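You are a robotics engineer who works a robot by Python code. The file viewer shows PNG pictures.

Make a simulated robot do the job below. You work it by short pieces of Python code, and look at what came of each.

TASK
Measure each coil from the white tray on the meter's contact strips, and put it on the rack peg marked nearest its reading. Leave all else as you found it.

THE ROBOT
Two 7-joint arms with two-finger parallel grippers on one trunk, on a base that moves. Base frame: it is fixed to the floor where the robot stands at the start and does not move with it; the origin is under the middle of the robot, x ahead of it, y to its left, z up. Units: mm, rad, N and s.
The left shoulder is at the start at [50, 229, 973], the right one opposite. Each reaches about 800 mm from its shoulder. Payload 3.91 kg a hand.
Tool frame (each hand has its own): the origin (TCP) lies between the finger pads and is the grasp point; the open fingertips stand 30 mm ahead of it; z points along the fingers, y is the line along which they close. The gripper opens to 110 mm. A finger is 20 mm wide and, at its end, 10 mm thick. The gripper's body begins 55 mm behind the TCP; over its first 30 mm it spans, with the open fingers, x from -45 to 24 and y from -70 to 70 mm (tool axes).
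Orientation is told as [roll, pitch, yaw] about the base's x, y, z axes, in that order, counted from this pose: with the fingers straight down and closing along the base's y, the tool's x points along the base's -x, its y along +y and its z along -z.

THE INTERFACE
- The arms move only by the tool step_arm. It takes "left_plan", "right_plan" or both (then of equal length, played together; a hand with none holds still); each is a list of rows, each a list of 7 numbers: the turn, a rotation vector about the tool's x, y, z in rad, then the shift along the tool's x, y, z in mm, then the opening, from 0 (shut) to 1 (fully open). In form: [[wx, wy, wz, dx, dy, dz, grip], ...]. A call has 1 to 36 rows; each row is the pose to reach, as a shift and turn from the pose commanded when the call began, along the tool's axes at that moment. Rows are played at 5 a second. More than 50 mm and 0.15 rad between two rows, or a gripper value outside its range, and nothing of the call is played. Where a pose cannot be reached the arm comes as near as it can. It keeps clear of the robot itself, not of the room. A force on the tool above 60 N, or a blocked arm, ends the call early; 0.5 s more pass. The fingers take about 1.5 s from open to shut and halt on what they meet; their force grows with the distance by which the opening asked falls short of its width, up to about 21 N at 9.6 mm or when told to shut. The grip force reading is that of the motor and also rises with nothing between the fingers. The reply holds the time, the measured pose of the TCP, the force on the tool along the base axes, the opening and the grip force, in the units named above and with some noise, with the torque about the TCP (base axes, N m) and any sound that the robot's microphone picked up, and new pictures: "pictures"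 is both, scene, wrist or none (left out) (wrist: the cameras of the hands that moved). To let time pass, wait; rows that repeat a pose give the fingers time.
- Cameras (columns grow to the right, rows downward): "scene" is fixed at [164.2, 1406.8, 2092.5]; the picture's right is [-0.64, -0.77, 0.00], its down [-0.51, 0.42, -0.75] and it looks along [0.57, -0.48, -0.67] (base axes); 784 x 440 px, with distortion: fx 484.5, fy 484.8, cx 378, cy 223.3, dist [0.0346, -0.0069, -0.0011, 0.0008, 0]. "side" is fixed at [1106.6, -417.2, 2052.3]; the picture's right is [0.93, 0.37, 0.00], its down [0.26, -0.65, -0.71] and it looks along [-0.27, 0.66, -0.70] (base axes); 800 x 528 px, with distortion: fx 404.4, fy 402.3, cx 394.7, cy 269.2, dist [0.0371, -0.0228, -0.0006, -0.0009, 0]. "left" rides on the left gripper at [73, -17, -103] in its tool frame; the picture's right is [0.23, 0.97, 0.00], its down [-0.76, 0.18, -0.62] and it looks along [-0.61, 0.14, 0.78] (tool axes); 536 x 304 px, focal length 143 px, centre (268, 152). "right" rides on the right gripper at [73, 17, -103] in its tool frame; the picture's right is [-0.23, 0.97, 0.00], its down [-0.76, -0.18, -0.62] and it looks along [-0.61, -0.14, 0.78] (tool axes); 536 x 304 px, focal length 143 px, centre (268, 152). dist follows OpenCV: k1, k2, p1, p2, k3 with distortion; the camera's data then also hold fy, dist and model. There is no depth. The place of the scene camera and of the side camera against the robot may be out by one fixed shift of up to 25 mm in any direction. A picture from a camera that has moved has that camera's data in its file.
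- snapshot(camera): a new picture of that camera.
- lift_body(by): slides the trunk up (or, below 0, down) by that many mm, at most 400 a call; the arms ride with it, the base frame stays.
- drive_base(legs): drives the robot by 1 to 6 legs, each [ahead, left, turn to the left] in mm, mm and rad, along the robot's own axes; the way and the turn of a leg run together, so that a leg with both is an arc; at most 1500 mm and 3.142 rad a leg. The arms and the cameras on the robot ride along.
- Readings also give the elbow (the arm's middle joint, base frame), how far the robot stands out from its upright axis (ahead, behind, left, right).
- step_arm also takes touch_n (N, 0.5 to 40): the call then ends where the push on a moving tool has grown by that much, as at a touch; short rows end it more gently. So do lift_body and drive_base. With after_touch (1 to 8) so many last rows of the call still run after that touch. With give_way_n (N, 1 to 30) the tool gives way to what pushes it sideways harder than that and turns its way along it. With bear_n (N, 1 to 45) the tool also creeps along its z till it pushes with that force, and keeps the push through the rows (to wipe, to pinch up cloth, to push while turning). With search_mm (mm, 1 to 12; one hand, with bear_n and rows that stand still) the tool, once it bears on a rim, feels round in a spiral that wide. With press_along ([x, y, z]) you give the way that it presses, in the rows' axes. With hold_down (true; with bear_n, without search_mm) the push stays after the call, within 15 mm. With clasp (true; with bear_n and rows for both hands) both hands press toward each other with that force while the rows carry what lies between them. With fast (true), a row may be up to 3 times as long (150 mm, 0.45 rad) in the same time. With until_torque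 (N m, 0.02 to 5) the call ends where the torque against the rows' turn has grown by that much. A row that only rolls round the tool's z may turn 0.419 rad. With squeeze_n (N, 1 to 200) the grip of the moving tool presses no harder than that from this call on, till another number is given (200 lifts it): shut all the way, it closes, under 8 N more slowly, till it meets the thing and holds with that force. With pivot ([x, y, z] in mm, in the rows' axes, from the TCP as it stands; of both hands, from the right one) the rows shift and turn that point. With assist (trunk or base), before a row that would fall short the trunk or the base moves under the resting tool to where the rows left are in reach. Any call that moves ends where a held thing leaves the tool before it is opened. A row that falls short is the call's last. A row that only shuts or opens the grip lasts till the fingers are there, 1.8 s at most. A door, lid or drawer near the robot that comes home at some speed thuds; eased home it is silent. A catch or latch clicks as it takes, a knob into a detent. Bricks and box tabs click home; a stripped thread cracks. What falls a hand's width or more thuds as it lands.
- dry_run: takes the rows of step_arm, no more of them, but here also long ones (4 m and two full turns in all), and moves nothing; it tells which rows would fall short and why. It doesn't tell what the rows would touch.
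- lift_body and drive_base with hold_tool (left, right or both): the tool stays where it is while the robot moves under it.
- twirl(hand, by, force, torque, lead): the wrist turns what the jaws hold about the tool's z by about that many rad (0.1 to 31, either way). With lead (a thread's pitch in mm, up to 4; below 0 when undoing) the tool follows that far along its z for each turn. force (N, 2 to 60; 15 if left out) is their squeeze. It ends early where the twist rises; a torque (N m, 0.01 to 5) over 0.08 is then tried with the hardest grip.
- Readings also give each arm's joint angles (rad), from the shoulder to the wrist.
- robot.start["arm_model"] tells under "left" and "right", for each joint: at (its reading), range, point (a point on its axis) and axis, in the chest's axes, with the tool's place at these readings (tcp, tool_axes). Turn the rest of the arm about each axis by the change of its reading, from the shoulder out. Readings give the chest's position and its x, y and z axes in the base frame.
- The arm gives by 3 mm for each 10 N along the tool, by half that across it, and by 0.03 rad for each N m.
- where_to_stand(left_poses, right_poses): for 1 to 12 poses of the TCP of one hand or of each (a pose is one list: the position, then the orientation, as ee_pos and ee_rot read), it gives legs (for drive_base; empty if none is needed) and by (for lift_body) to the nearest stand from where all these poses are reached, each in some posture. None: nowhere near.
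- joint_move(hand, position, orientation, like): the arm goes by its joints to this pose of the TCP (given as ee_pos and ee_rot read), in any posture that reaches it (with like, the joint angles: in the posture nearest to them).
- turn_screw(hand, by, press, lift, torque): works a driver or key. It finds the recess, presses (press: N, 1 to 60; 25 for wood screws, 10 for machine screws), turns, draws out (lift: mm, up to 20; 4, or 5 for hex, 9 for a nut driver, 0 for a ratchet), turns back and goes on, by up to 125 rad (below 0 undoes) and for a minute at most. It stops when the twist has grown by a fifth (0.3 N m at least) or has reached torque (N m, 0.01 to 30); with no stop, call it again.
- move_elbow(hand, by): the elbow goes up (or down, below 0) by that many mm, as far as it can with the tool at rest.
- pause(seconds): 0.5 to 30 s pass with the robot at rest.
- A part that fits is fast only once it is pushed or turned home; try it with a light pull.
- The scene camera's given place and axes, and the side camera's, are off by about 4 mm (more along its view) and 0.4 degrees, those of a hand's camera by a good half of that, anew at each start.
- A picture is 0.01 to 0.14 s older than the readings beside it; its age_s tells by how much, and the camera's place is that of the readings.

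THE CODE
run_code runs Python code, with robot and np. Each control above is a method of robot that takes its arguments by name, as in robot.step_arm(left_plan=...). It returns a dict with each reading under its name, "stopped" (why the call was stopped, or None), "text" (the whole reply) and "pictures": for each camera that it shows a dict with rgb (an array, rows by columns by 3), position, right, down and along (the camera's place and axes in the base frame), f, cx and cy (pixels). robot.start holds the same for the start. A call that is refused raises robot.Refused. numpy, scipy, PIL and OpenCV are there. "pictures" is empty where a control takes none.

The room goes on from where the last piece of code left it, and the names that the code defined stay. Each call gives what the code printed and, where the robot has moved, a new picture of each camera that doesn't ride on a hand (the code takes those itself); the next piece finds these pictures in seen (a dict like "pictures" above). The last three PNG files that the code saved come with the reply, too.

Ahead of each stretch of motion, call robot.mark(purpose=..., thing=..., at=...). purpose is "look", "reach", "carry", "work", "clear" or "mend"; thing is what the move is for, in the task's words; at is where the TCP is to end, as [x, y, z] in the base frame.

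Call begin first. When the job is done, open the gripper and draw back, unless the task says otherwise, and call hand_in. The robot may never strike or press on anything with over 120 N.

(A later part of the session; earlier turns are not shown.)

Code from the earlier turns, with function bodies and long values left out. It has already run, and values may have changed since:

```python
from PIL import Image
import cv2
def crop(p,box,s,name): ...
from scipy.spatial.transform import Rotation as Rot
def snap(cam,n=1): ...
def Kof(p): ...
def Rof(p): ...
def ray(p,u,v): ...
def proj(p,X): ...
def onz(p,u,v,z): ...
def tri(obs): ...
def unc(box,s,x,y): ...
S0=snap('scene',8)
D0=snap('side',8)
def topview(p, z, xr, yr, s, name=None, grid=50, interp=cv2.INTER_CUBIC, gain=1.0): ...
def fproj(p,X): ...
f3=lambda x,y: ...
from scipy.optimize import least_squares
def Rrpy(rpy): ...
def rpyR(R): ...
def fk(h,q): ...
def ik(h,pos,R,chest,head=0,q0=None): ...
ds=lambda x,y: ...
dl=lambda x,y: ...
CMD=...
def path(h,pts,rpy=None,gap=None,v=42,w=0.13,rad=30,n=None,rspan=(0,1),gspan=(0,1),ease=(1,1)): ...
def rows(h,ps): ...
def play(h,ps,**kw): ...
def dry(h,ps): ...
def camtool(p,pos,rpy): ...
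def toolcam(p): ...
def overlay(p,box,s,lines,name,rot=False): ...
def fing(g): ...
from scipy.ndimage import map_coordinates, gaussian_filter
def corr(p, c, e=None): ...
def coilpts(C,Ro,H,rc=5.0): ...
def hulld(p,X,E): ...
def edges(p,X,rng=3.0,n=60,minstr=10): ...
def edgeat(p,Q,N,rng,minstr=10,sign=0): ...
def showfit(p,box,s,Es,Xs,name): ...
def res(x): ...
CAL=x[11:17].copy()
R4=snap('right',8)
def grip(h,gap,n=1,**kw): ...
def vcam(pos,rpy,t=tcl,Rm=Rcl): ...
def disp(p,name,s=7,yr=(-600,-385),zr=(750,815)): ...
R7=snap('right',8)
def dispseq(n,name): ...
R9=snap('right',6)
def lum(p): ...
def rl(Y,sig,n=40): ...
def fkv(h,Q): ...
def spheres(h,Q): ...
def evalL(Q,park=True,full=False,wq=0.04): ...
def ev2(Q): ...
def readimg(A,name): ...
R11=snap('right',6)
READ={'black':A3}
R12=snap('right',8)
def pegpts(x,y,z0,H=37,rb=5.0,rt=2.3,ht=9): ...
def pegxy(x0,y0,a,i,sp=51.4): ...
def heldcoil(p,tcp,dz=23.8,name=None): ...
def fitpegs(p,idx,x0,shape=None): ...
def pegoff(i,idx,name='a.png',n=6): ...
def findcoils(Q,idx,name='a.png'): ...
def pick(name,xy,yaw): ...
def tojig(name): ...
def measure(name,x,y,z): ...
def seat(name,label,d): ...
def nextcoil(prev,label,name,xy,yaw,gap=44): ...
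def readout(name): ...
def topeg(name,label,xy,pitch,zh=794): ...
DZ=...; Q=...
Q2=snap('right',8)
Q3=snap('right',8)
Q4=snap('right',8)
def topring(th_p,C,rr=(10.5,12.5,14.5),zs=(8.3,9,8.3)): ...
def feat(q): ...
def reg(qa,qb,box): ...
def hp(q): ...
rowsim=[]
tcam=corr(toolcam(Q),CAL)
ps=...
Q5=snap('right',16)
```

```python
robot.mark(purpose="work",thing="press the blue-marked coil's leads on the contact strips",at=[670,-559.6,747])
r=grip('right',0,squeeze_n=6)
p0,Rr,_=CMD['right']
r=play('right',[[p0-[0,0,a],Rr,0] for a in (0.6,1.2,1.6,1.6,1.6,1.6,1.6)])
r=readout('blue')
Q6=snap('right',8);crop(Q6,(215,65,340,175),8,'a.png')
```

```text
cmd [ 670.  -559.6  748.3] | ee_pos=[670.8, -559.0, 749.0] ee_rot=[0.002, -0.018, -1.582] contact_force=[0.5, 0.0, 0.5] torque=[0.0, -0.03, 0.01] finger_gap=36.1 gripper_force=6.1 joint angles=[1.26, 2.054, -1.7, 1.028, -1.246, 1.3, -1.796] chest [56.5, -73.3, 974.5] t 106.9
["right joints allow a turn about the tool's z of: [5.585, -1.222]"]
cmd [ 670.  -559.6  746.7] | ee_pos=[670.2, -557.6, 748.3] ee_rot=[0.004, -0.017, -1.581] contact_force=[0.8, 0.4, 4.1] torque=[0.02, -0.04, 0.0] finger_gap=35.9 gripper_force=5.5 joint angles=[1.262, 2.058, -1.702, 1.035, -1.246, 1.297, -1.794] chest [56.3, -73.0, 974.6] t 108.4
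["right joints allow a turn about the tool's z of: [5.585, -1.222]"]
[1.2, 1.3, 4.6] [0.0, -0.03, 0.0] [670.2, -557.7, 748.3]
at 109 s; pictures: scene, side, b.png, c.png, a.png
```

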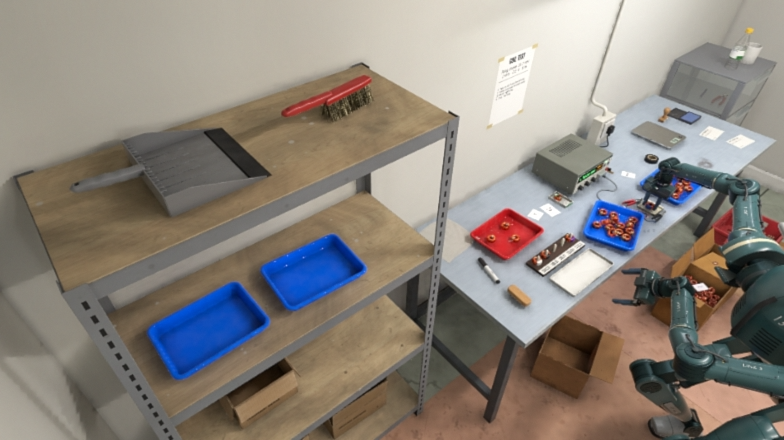

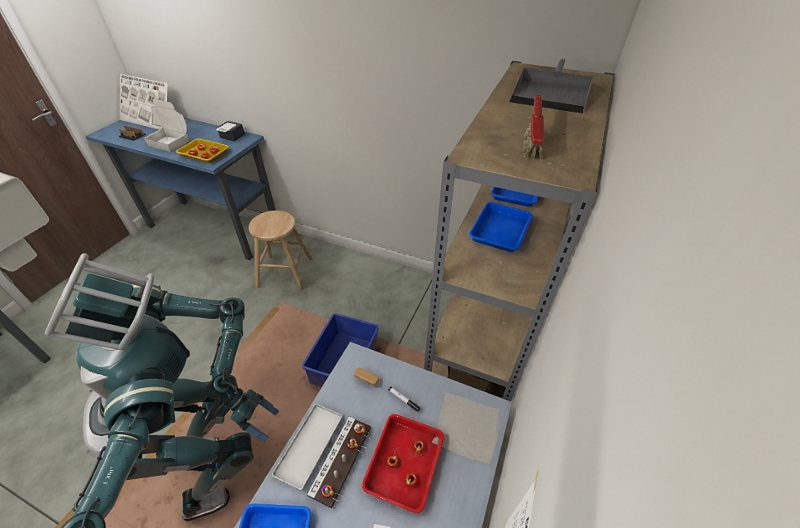

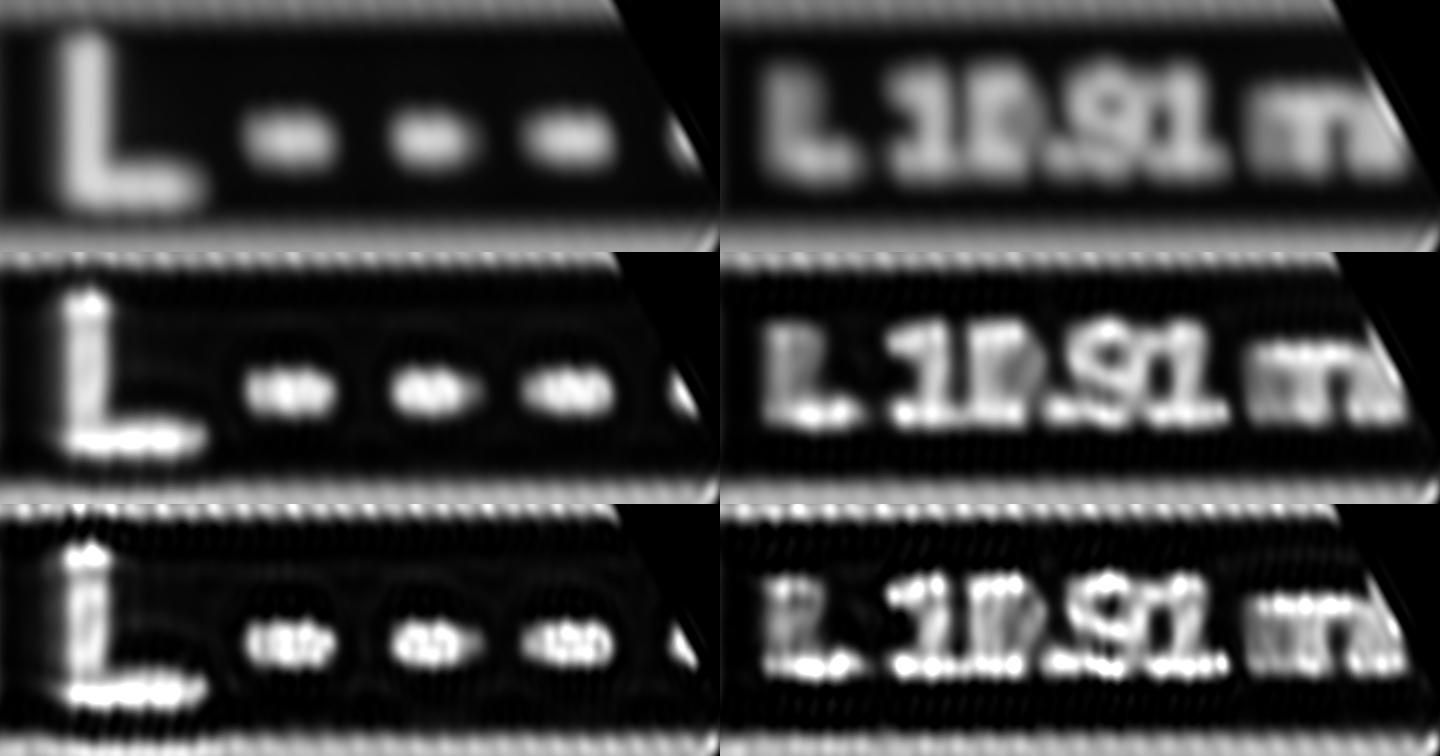

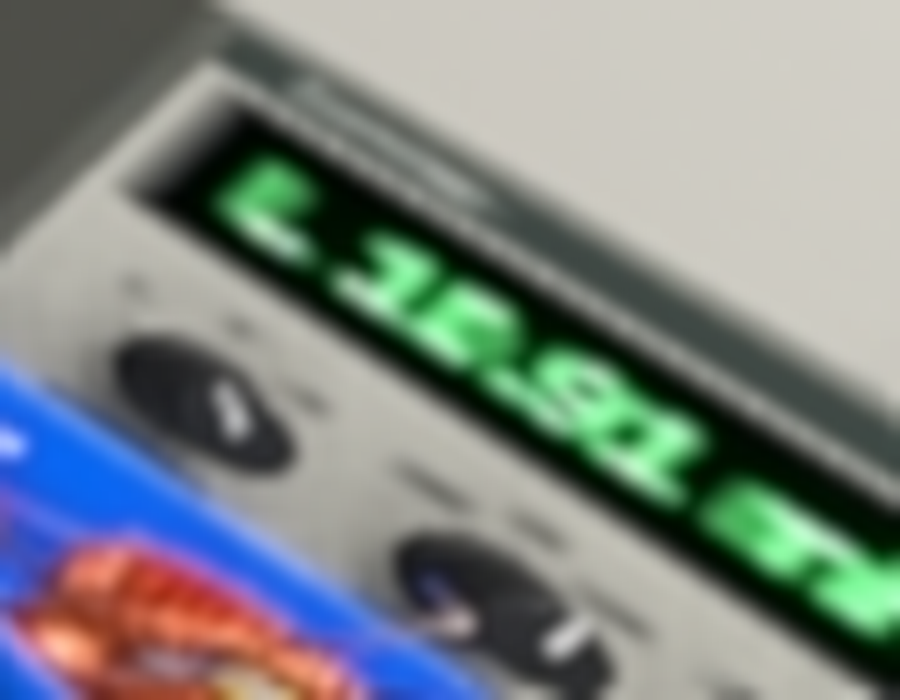

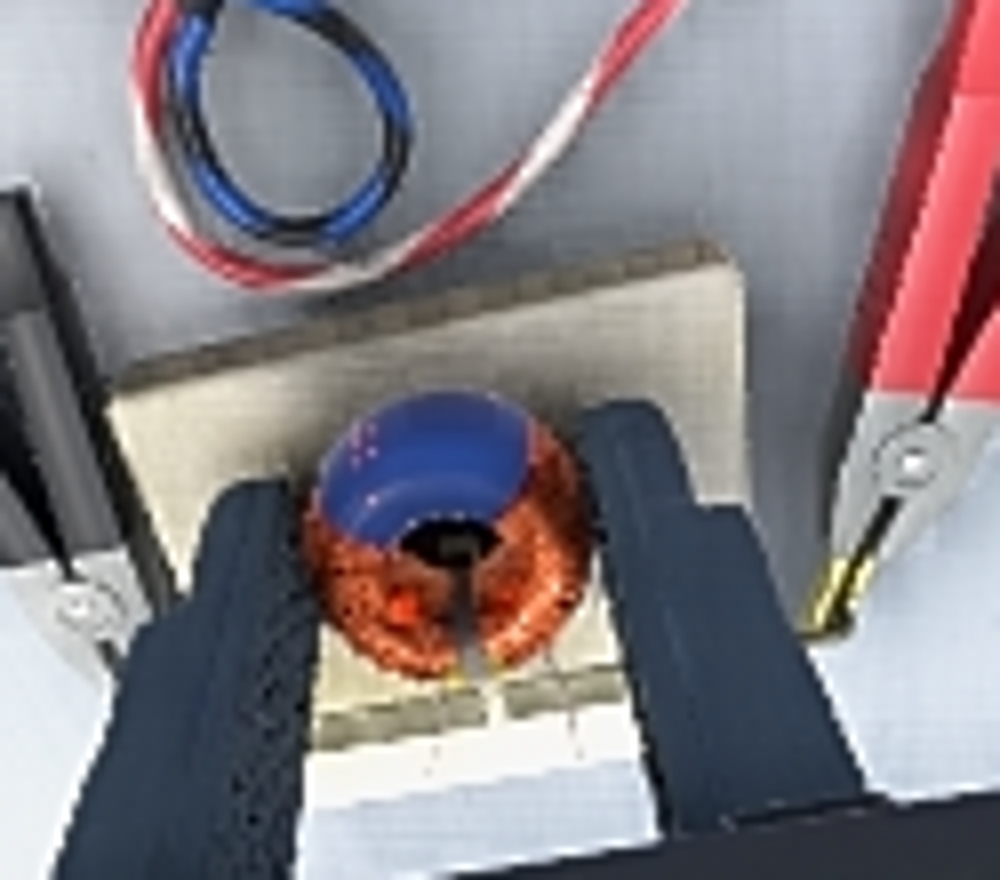

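```python
B1=READ['blue']
r=readout('blue')
out=[]
for k,Z in list(READ.items())+[('b1',B1)]:
    q=dict(Z);q['rgbf']=np.repeat(rl(lum(Z)+1,0.9,25)[...,None],3,2)*0.9
    out.append(disp(q,None,s=5,yr=(-520,-400),zr=(770,812)))
Image.fromarray(np.vstack(out)).save('a.png');print(list(READ))
```

```text
[1.3, 1.0, 4.3] [0.01, -0.05, -0.01] [670.2, -557.7, 748.3]
['black', 'purple', 'white', 'blue']
at 110 s; pictures: scene, side, b.png, c.png, a.png
```

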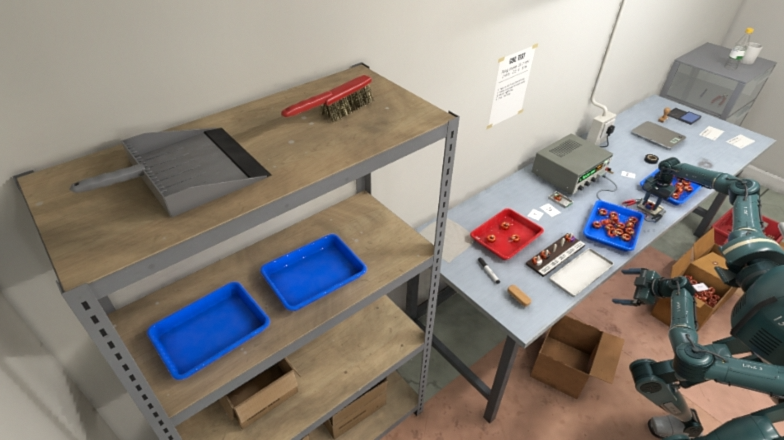

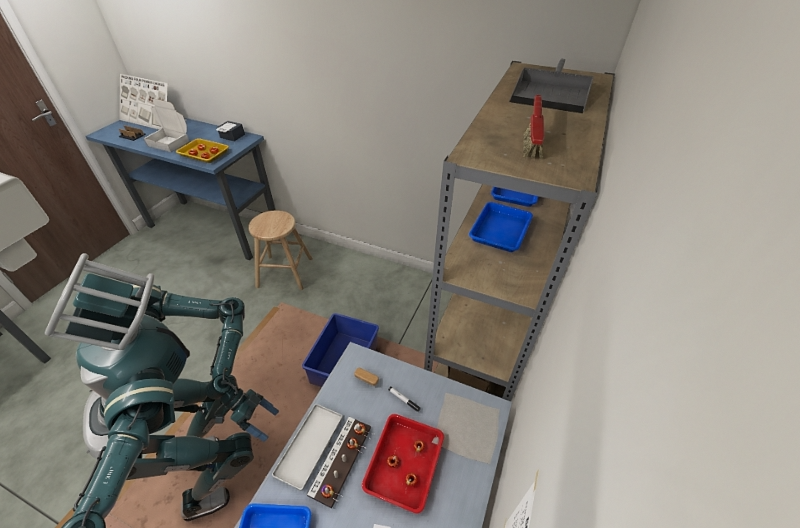

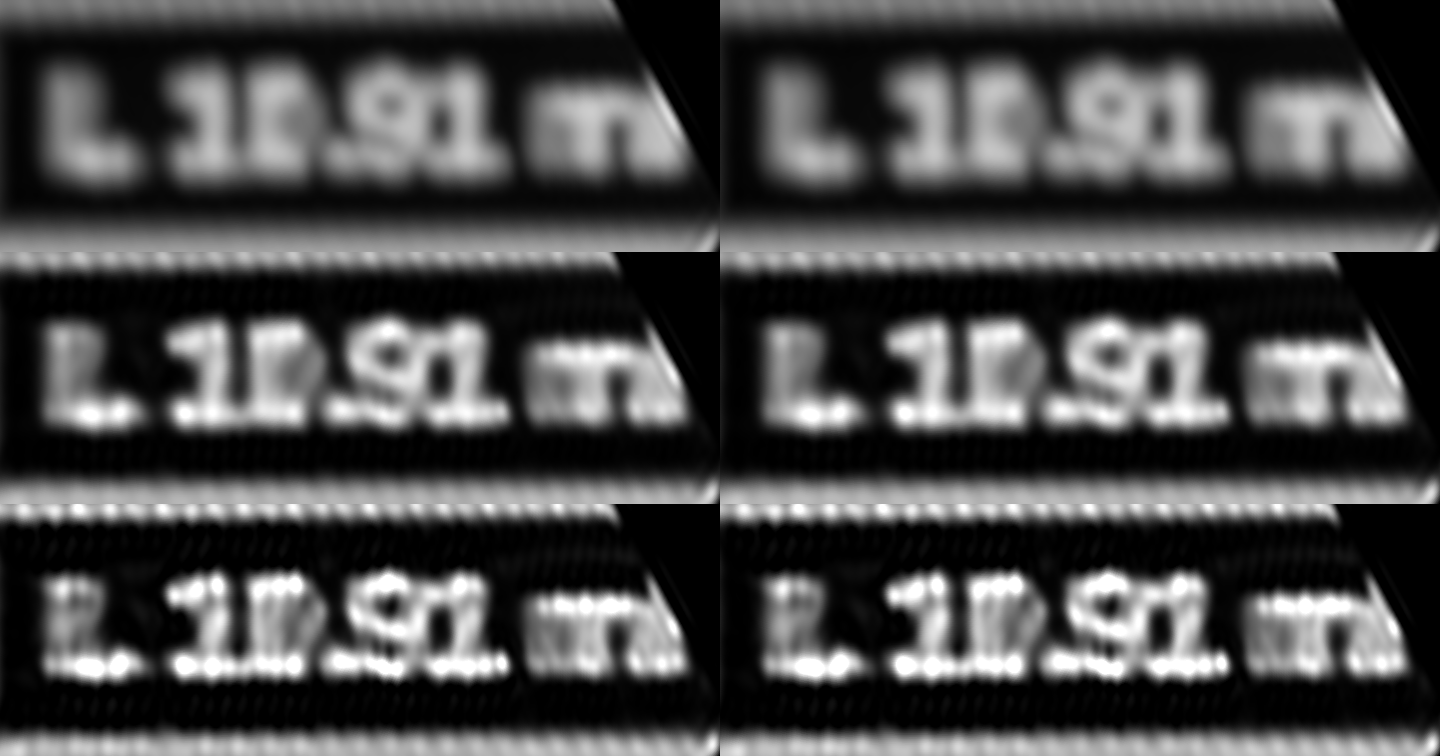

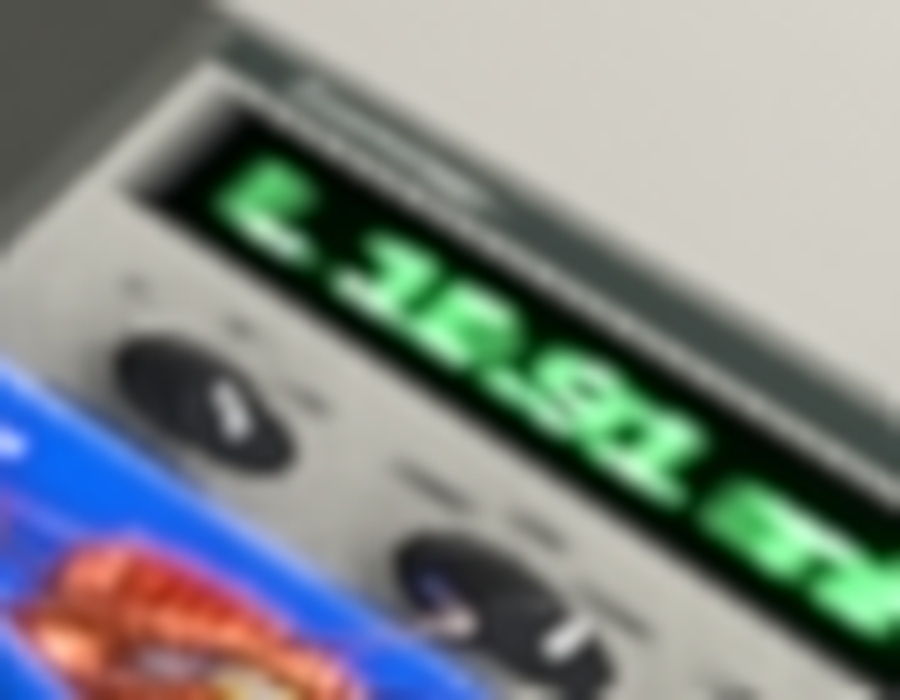

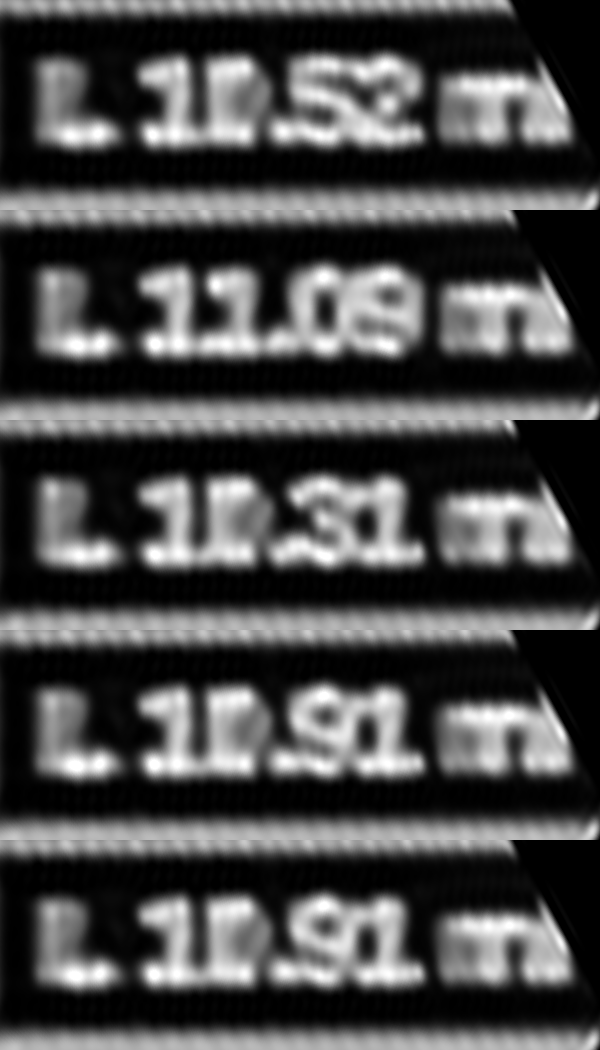

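```python
DZ=23.3
p0=CMD['right'][0];xy=(772.0,-67.0)
ps=path('right',[[p0[0],p0[1],821],[xy[0],xy[1],821],[xy[0],xy[1],795]],[0,0.025,-0.02],v=44,rspan=(0.08,0.93))
robot.mark(purpose="carry",thing="blue-marked coil to the rack peg marked 10.9",at=[xy[0],xy[1],749])
r=play('right',ps,squeeze_n=14)
d,Q=pegoff(3,[2])
crop(Q,(0,0,536,304),3,'b.png')
```

```text
cmd [772. -67. 795.] | ee_pos=[773.5, -64.6, 795.9] ee_rot=[0.0, 0.025, -0.024] contact_force=[-0.7, 0.6, -1.9] torque=[-0.02, -0.01, -0.02] finger_gap=35.7 gripper_force=12.8 joint angles=[1.211, 1.136, -0.97, 1.175, -1.798, 1.777, -2.304] chest [56.6, -73.3, 974.7] t 113.5
["right joints allow a turn about the tool's z of: [5.236, -0.698]"]
tcp [772.49 -65.61 794.5 ] pegs [776.79  87.82  -0.02 715.96] coil [772.31 -65.08 771.2 ] offset [ 1.09 -1.26]
at 114 s; pictures: scene, side, a.png, b.png
```

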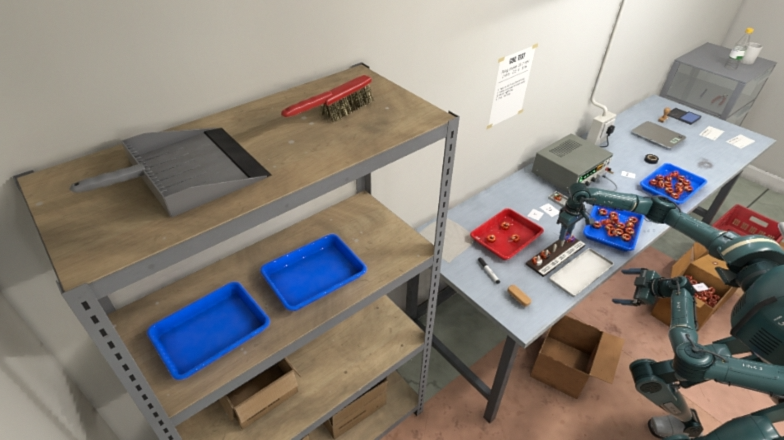

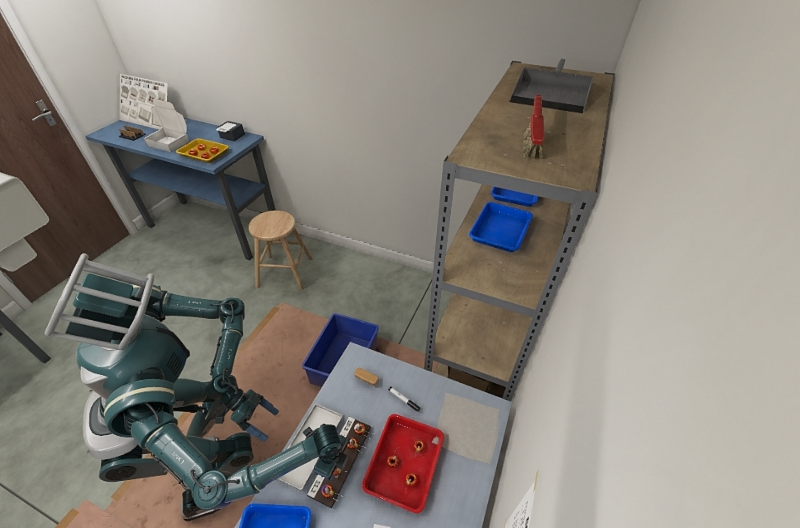

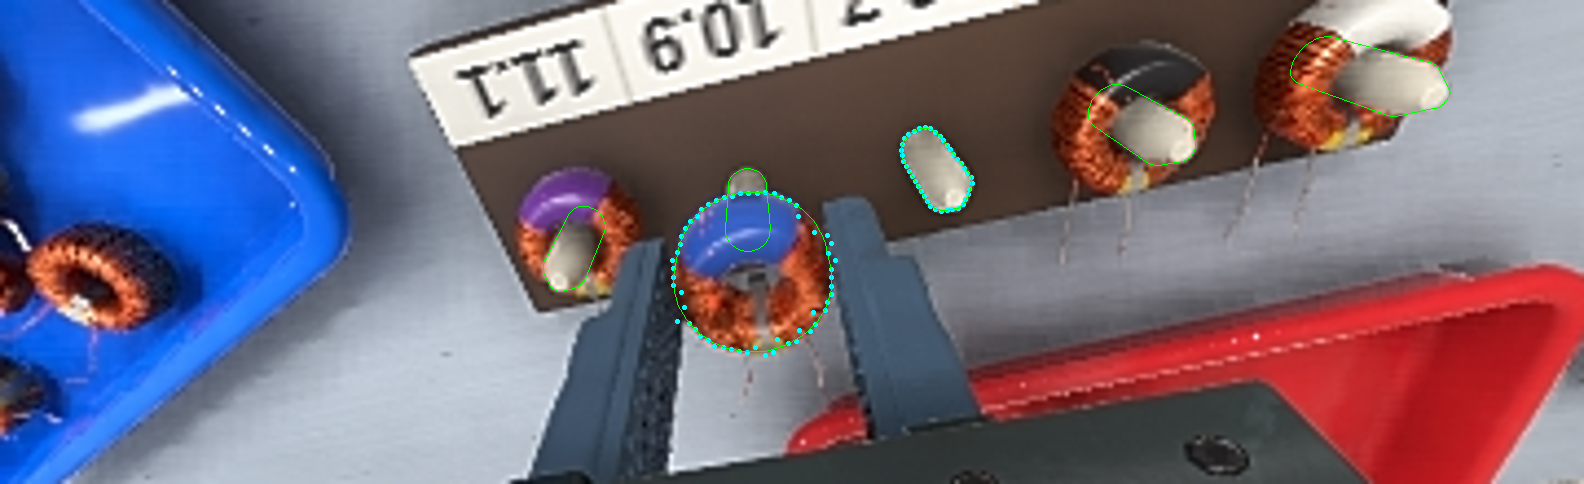

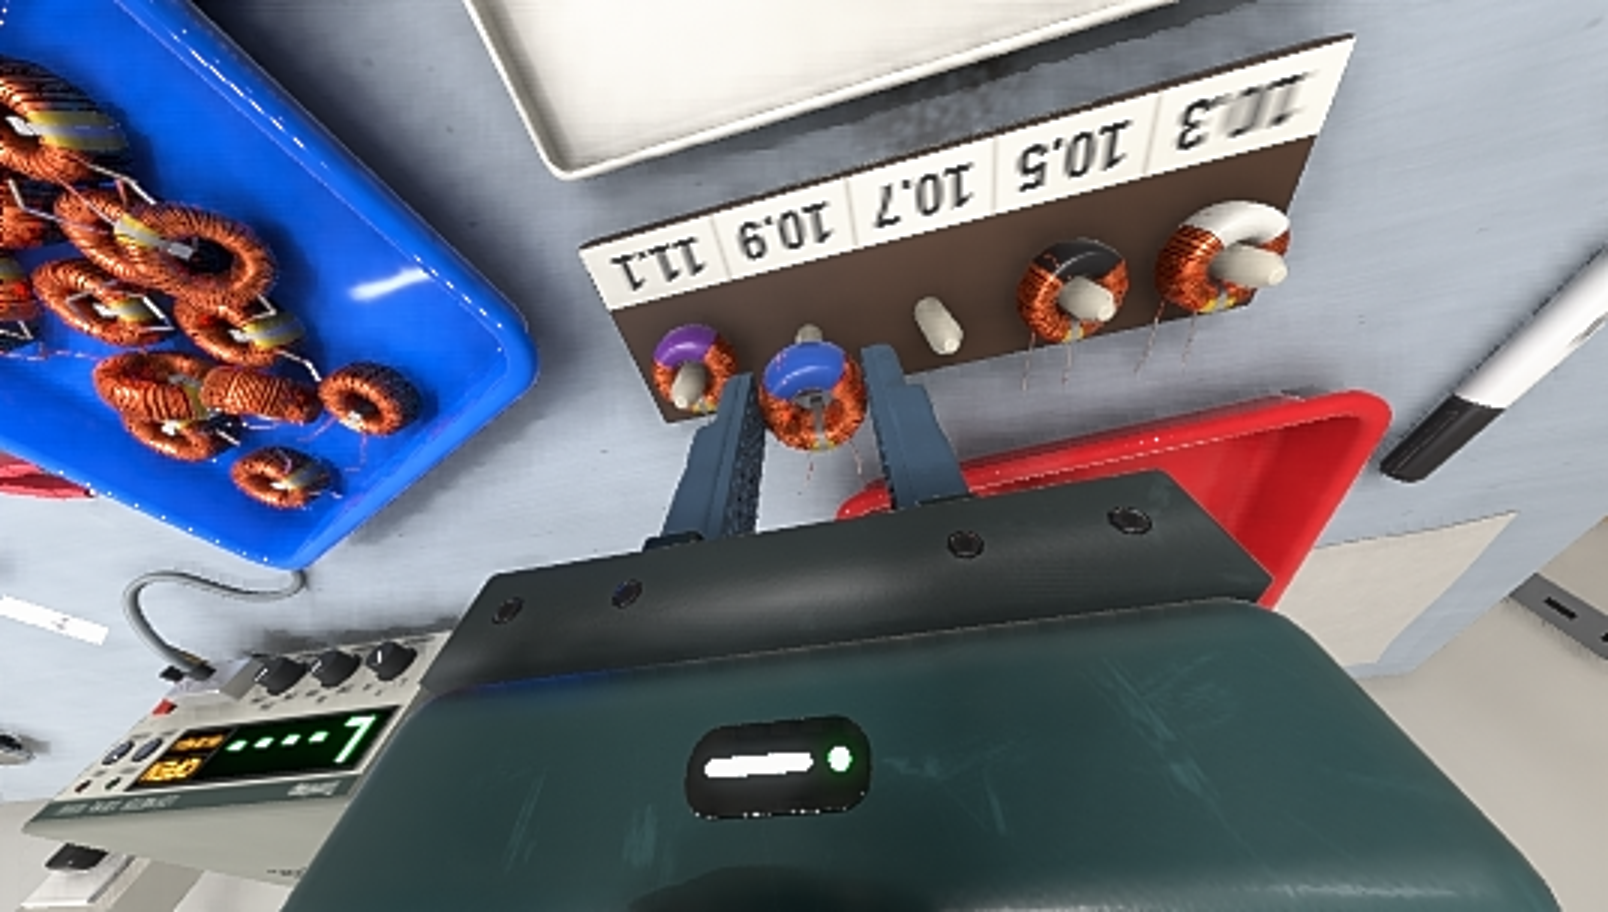

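```python
r=seat('blue','10.9',np.array([0.9,-1.2]))
```

```text
stopped in row 15 (right hand): the force on the tool changed by as much as was asked; the commanded pose now lies on the row's line, as far along as the tool got stopped in row 15 (right hand): the force on the tool changed by as much as was asked; the commanded pose now lies on the row's line, as far along as the tool got [775.3, -66.6, 750.3] [-0.3, -0.1, 0.7] 35.7
at 117 s; pictures: scene, side, a.png
```

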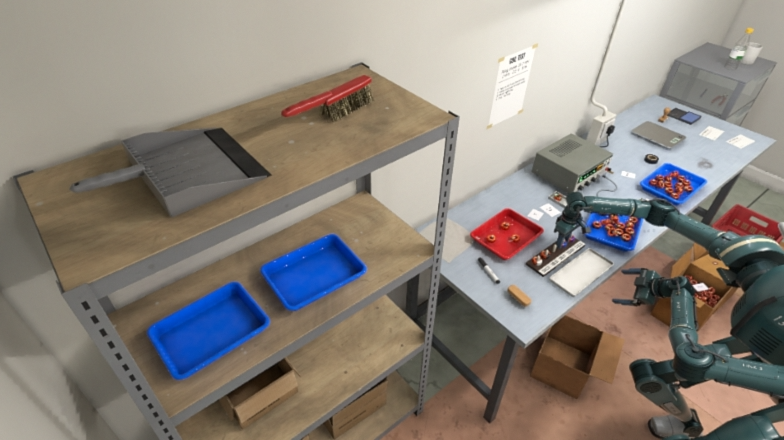

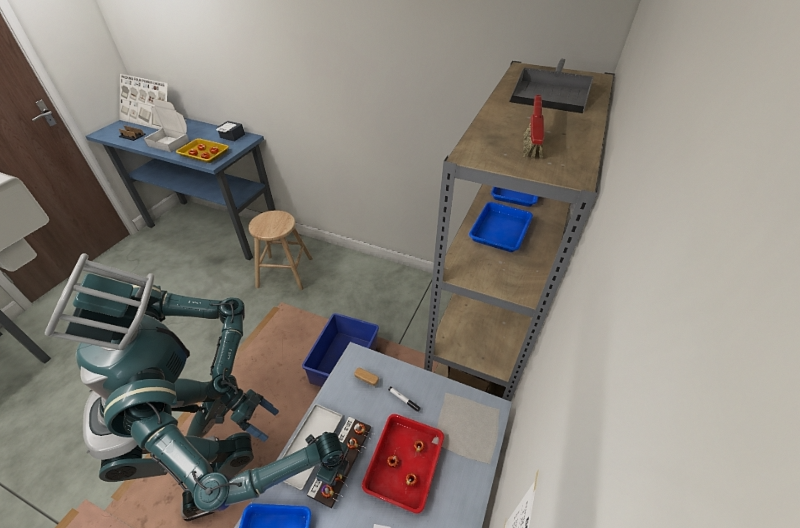

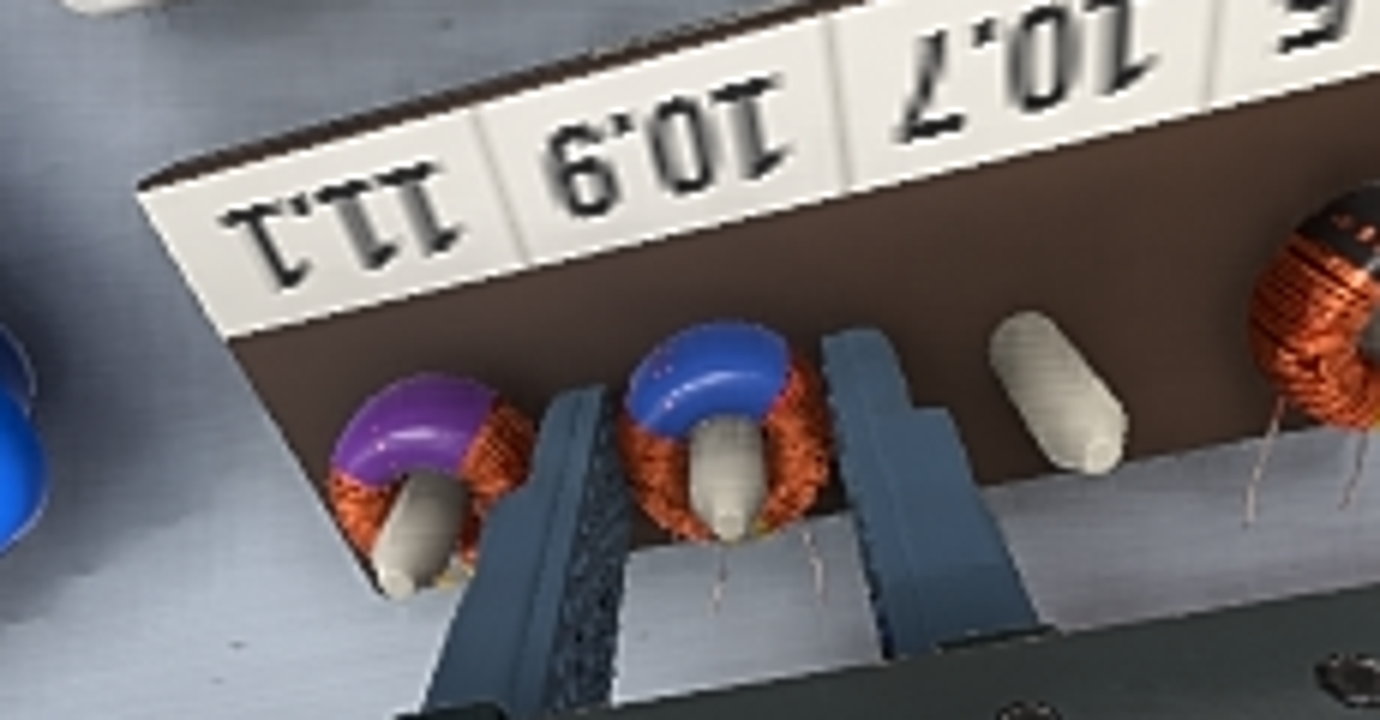

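```python
p0=CMD['right'][0]
robot.mark(purpose="clear",thing="blue-marked coil on the rack peg marked 10.9",at=[690,-130,900])
r=grip('right',40.3)
ps=path('right',[[p0[0],p0[1],840],[690,-130,900]],[0,0,-0.02],gap=110,v=34,rad=30,gspan=(0.42,0.6),rspan=(0.4,1))
dry('right',ps)
if r['right_finger_gap']>38.5: r=play('right',ps)
QF=snap('right',8);SF=snap('scene',8);DF=snap('side',8);LF=snap('left',8)
topview(corr(QF,CAL),720,(570,850),(-170,150),4,'a.png',grid=0)
a=np.hstack([np.array(Image.fromarray(q['rgb']).crop((460,90,760,400)).resize((780,806),Image.BICUBIC)) for q in (S0,SF)]);Image.fromarray(a).save('b.png')
a=np.hstack([np.array(Image.fromarray(q['rgb']).crop((240,350,460,528)).resize((770,623),Image.BICUBIC)) for q in (D0,DF)])
b=np.array(Image.fromarray(LF['rgb']).crop((165,85,315,165)).rotate(180).resize((1540,821),Image.BICUBIC));Image.fromarray(np.vstack([a,b])).save('c.png')
```

```text
cmd [772.9 -68.2 750.3] | ee_pos=[774.2, -66.4, 750.8] ee_rot=[0.003, 0.024, -0.018] contact_force=[0.6, 0.3, 0.4] torque=[0.02, 0.05, -0.03] finger_gap=39.9 gripper_force=0.0 joint angles=[1.122, 1.136, -0.988, 1.159, -1.789, 1.665, -2.323] chest [56.5, -73.3, 974.7] t 117.7
["right joints allow a turn about the tool's z of: [5.411, -0.698]"]
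every row is in reach
cmd [ 690. -130.  900.] | ee_pos=[689.3, -127.7, 899.9] ee_rot=[0.003, -0.001, -0.018] contact_force=[-0.4, -0.2, -0.3] torque=[0.0, -0.01, -0.02] finger_gap=109.9 gripper_force=0.1 joint angles=[1.264, 1.45, -0.86, 1.634, -1.585, 1.974, -2.117] chest [56.5, -73.3, 974.7] t 119.8
["right joints allow a turn about the tool's z of: [5.061, -0.873]"]
at 120 s; pictures: scene, side, a.png, b.png, c.png
```

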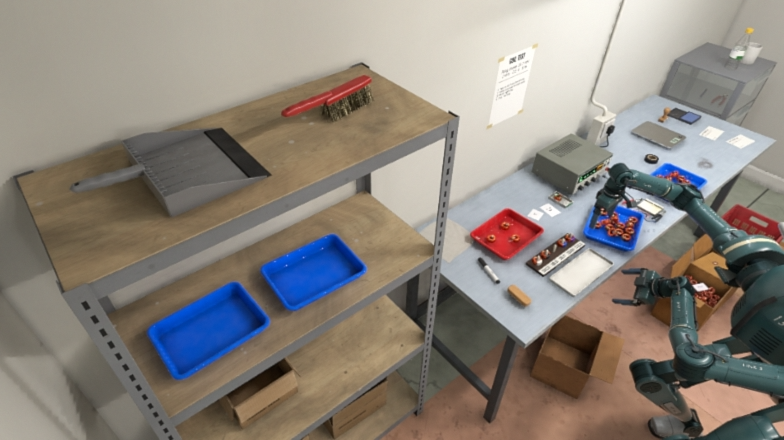

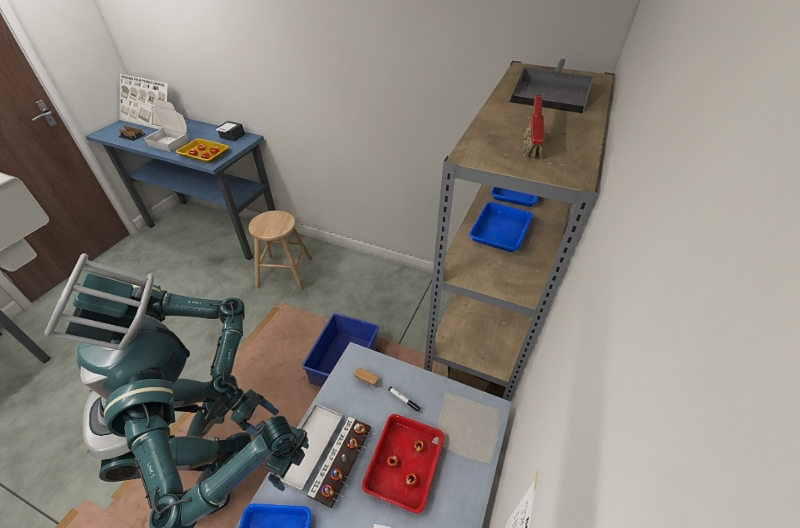

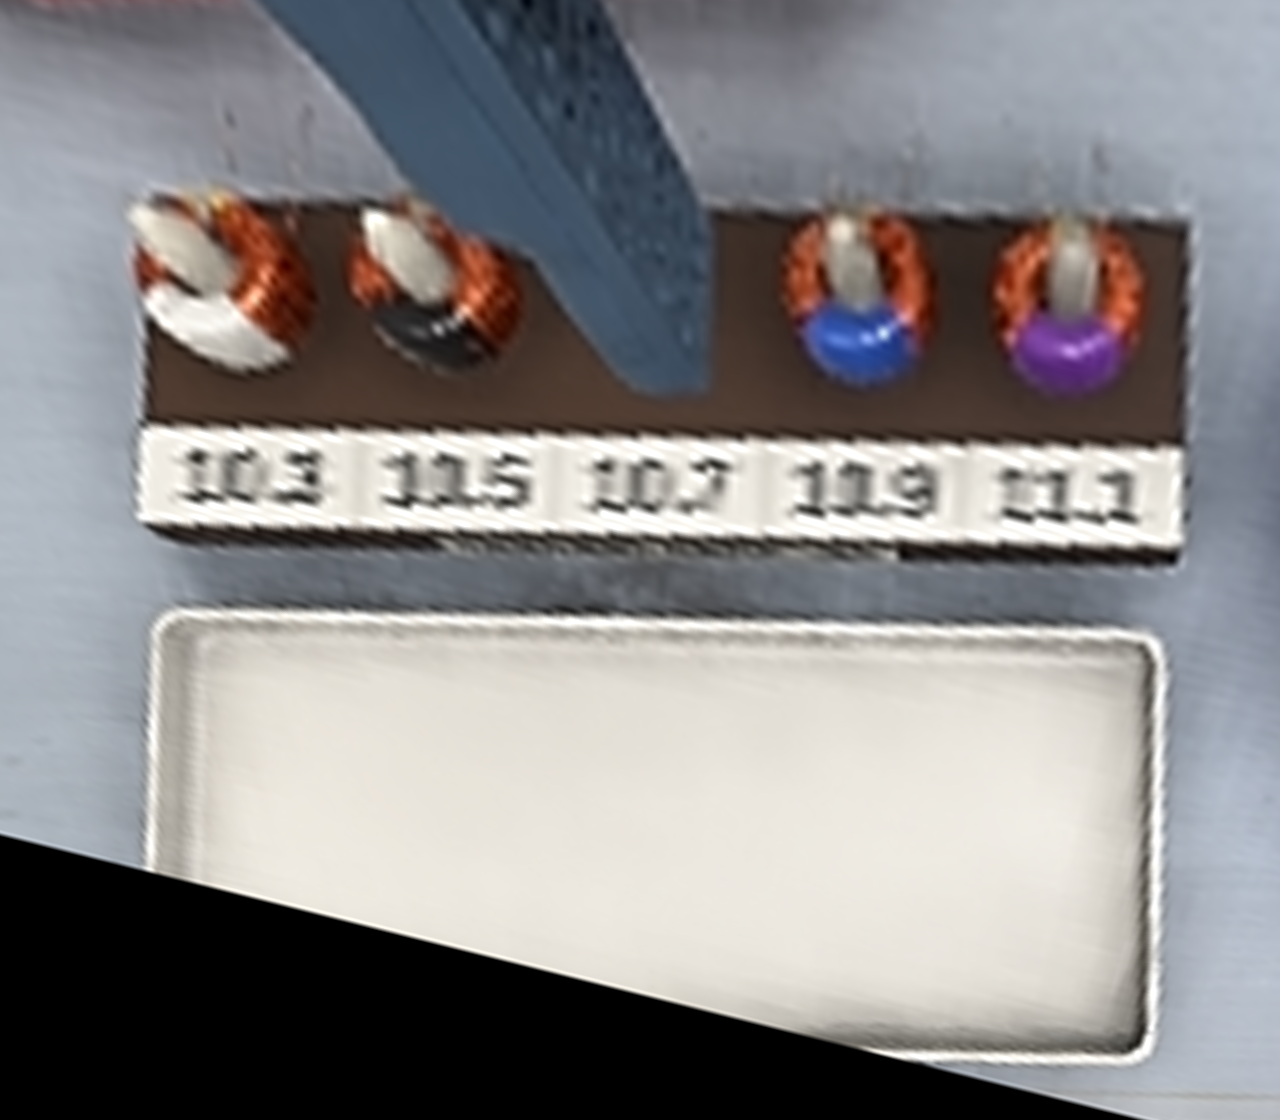

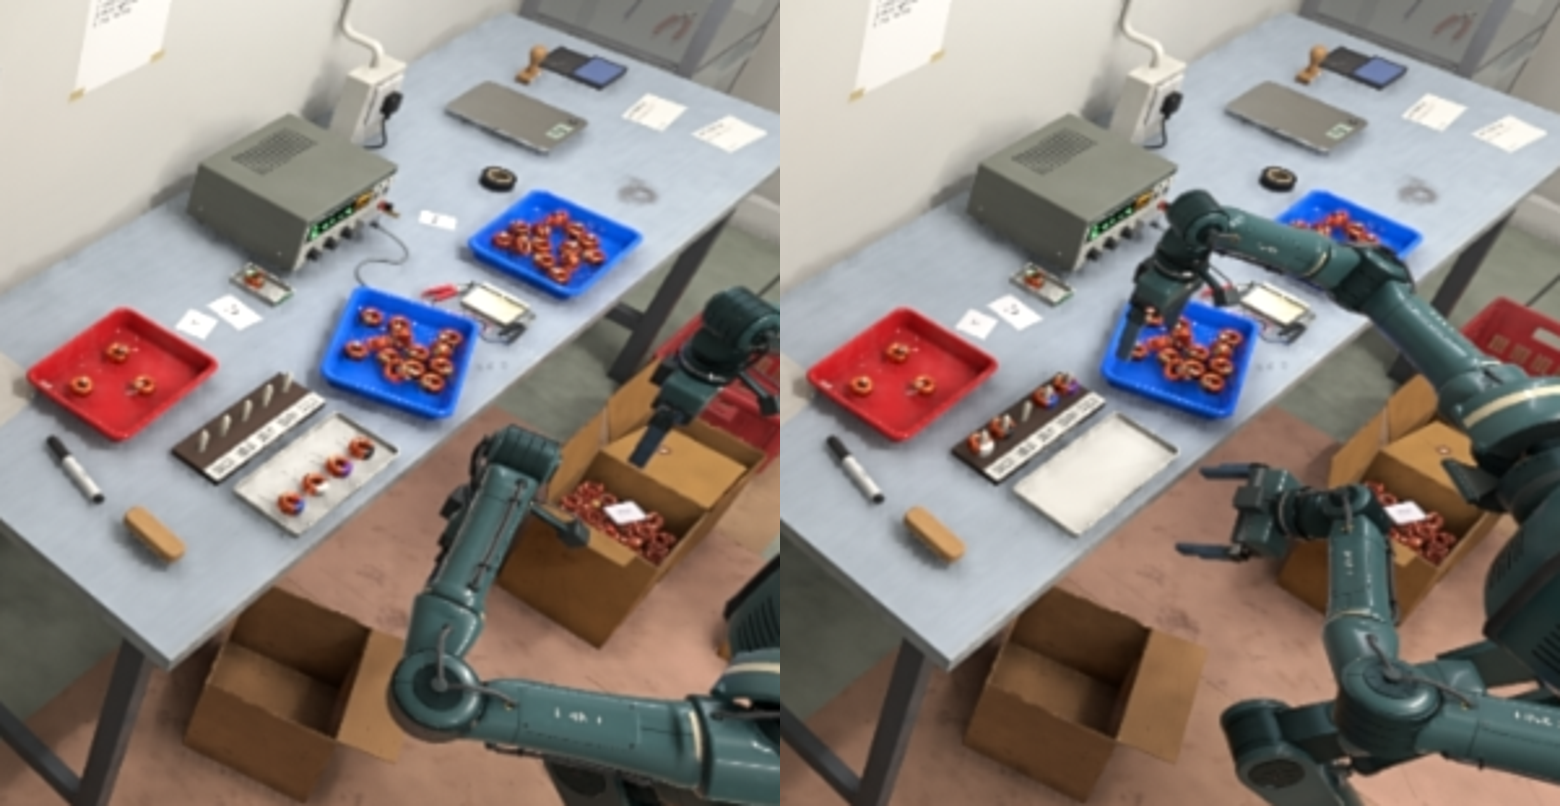

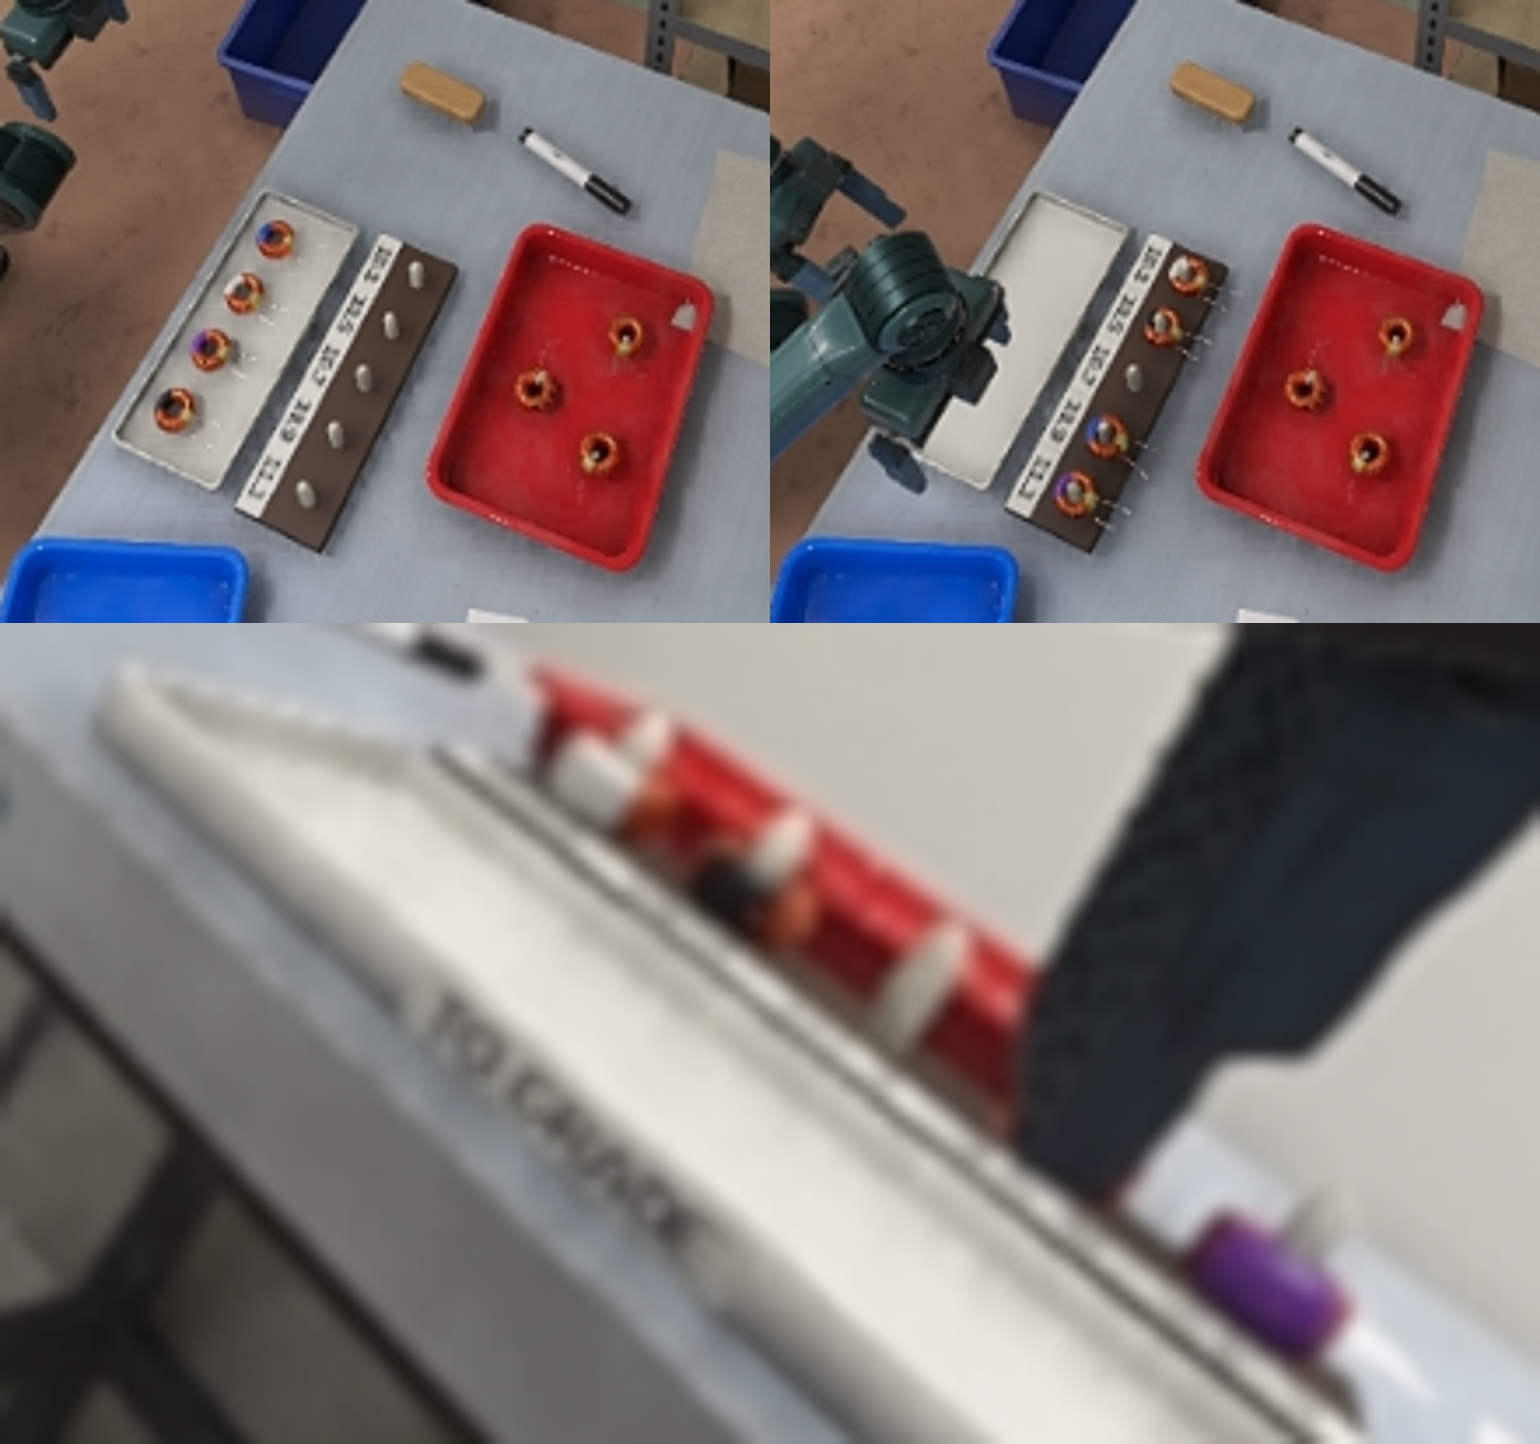

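Request:
hand_in()

```text
Handed in.
```

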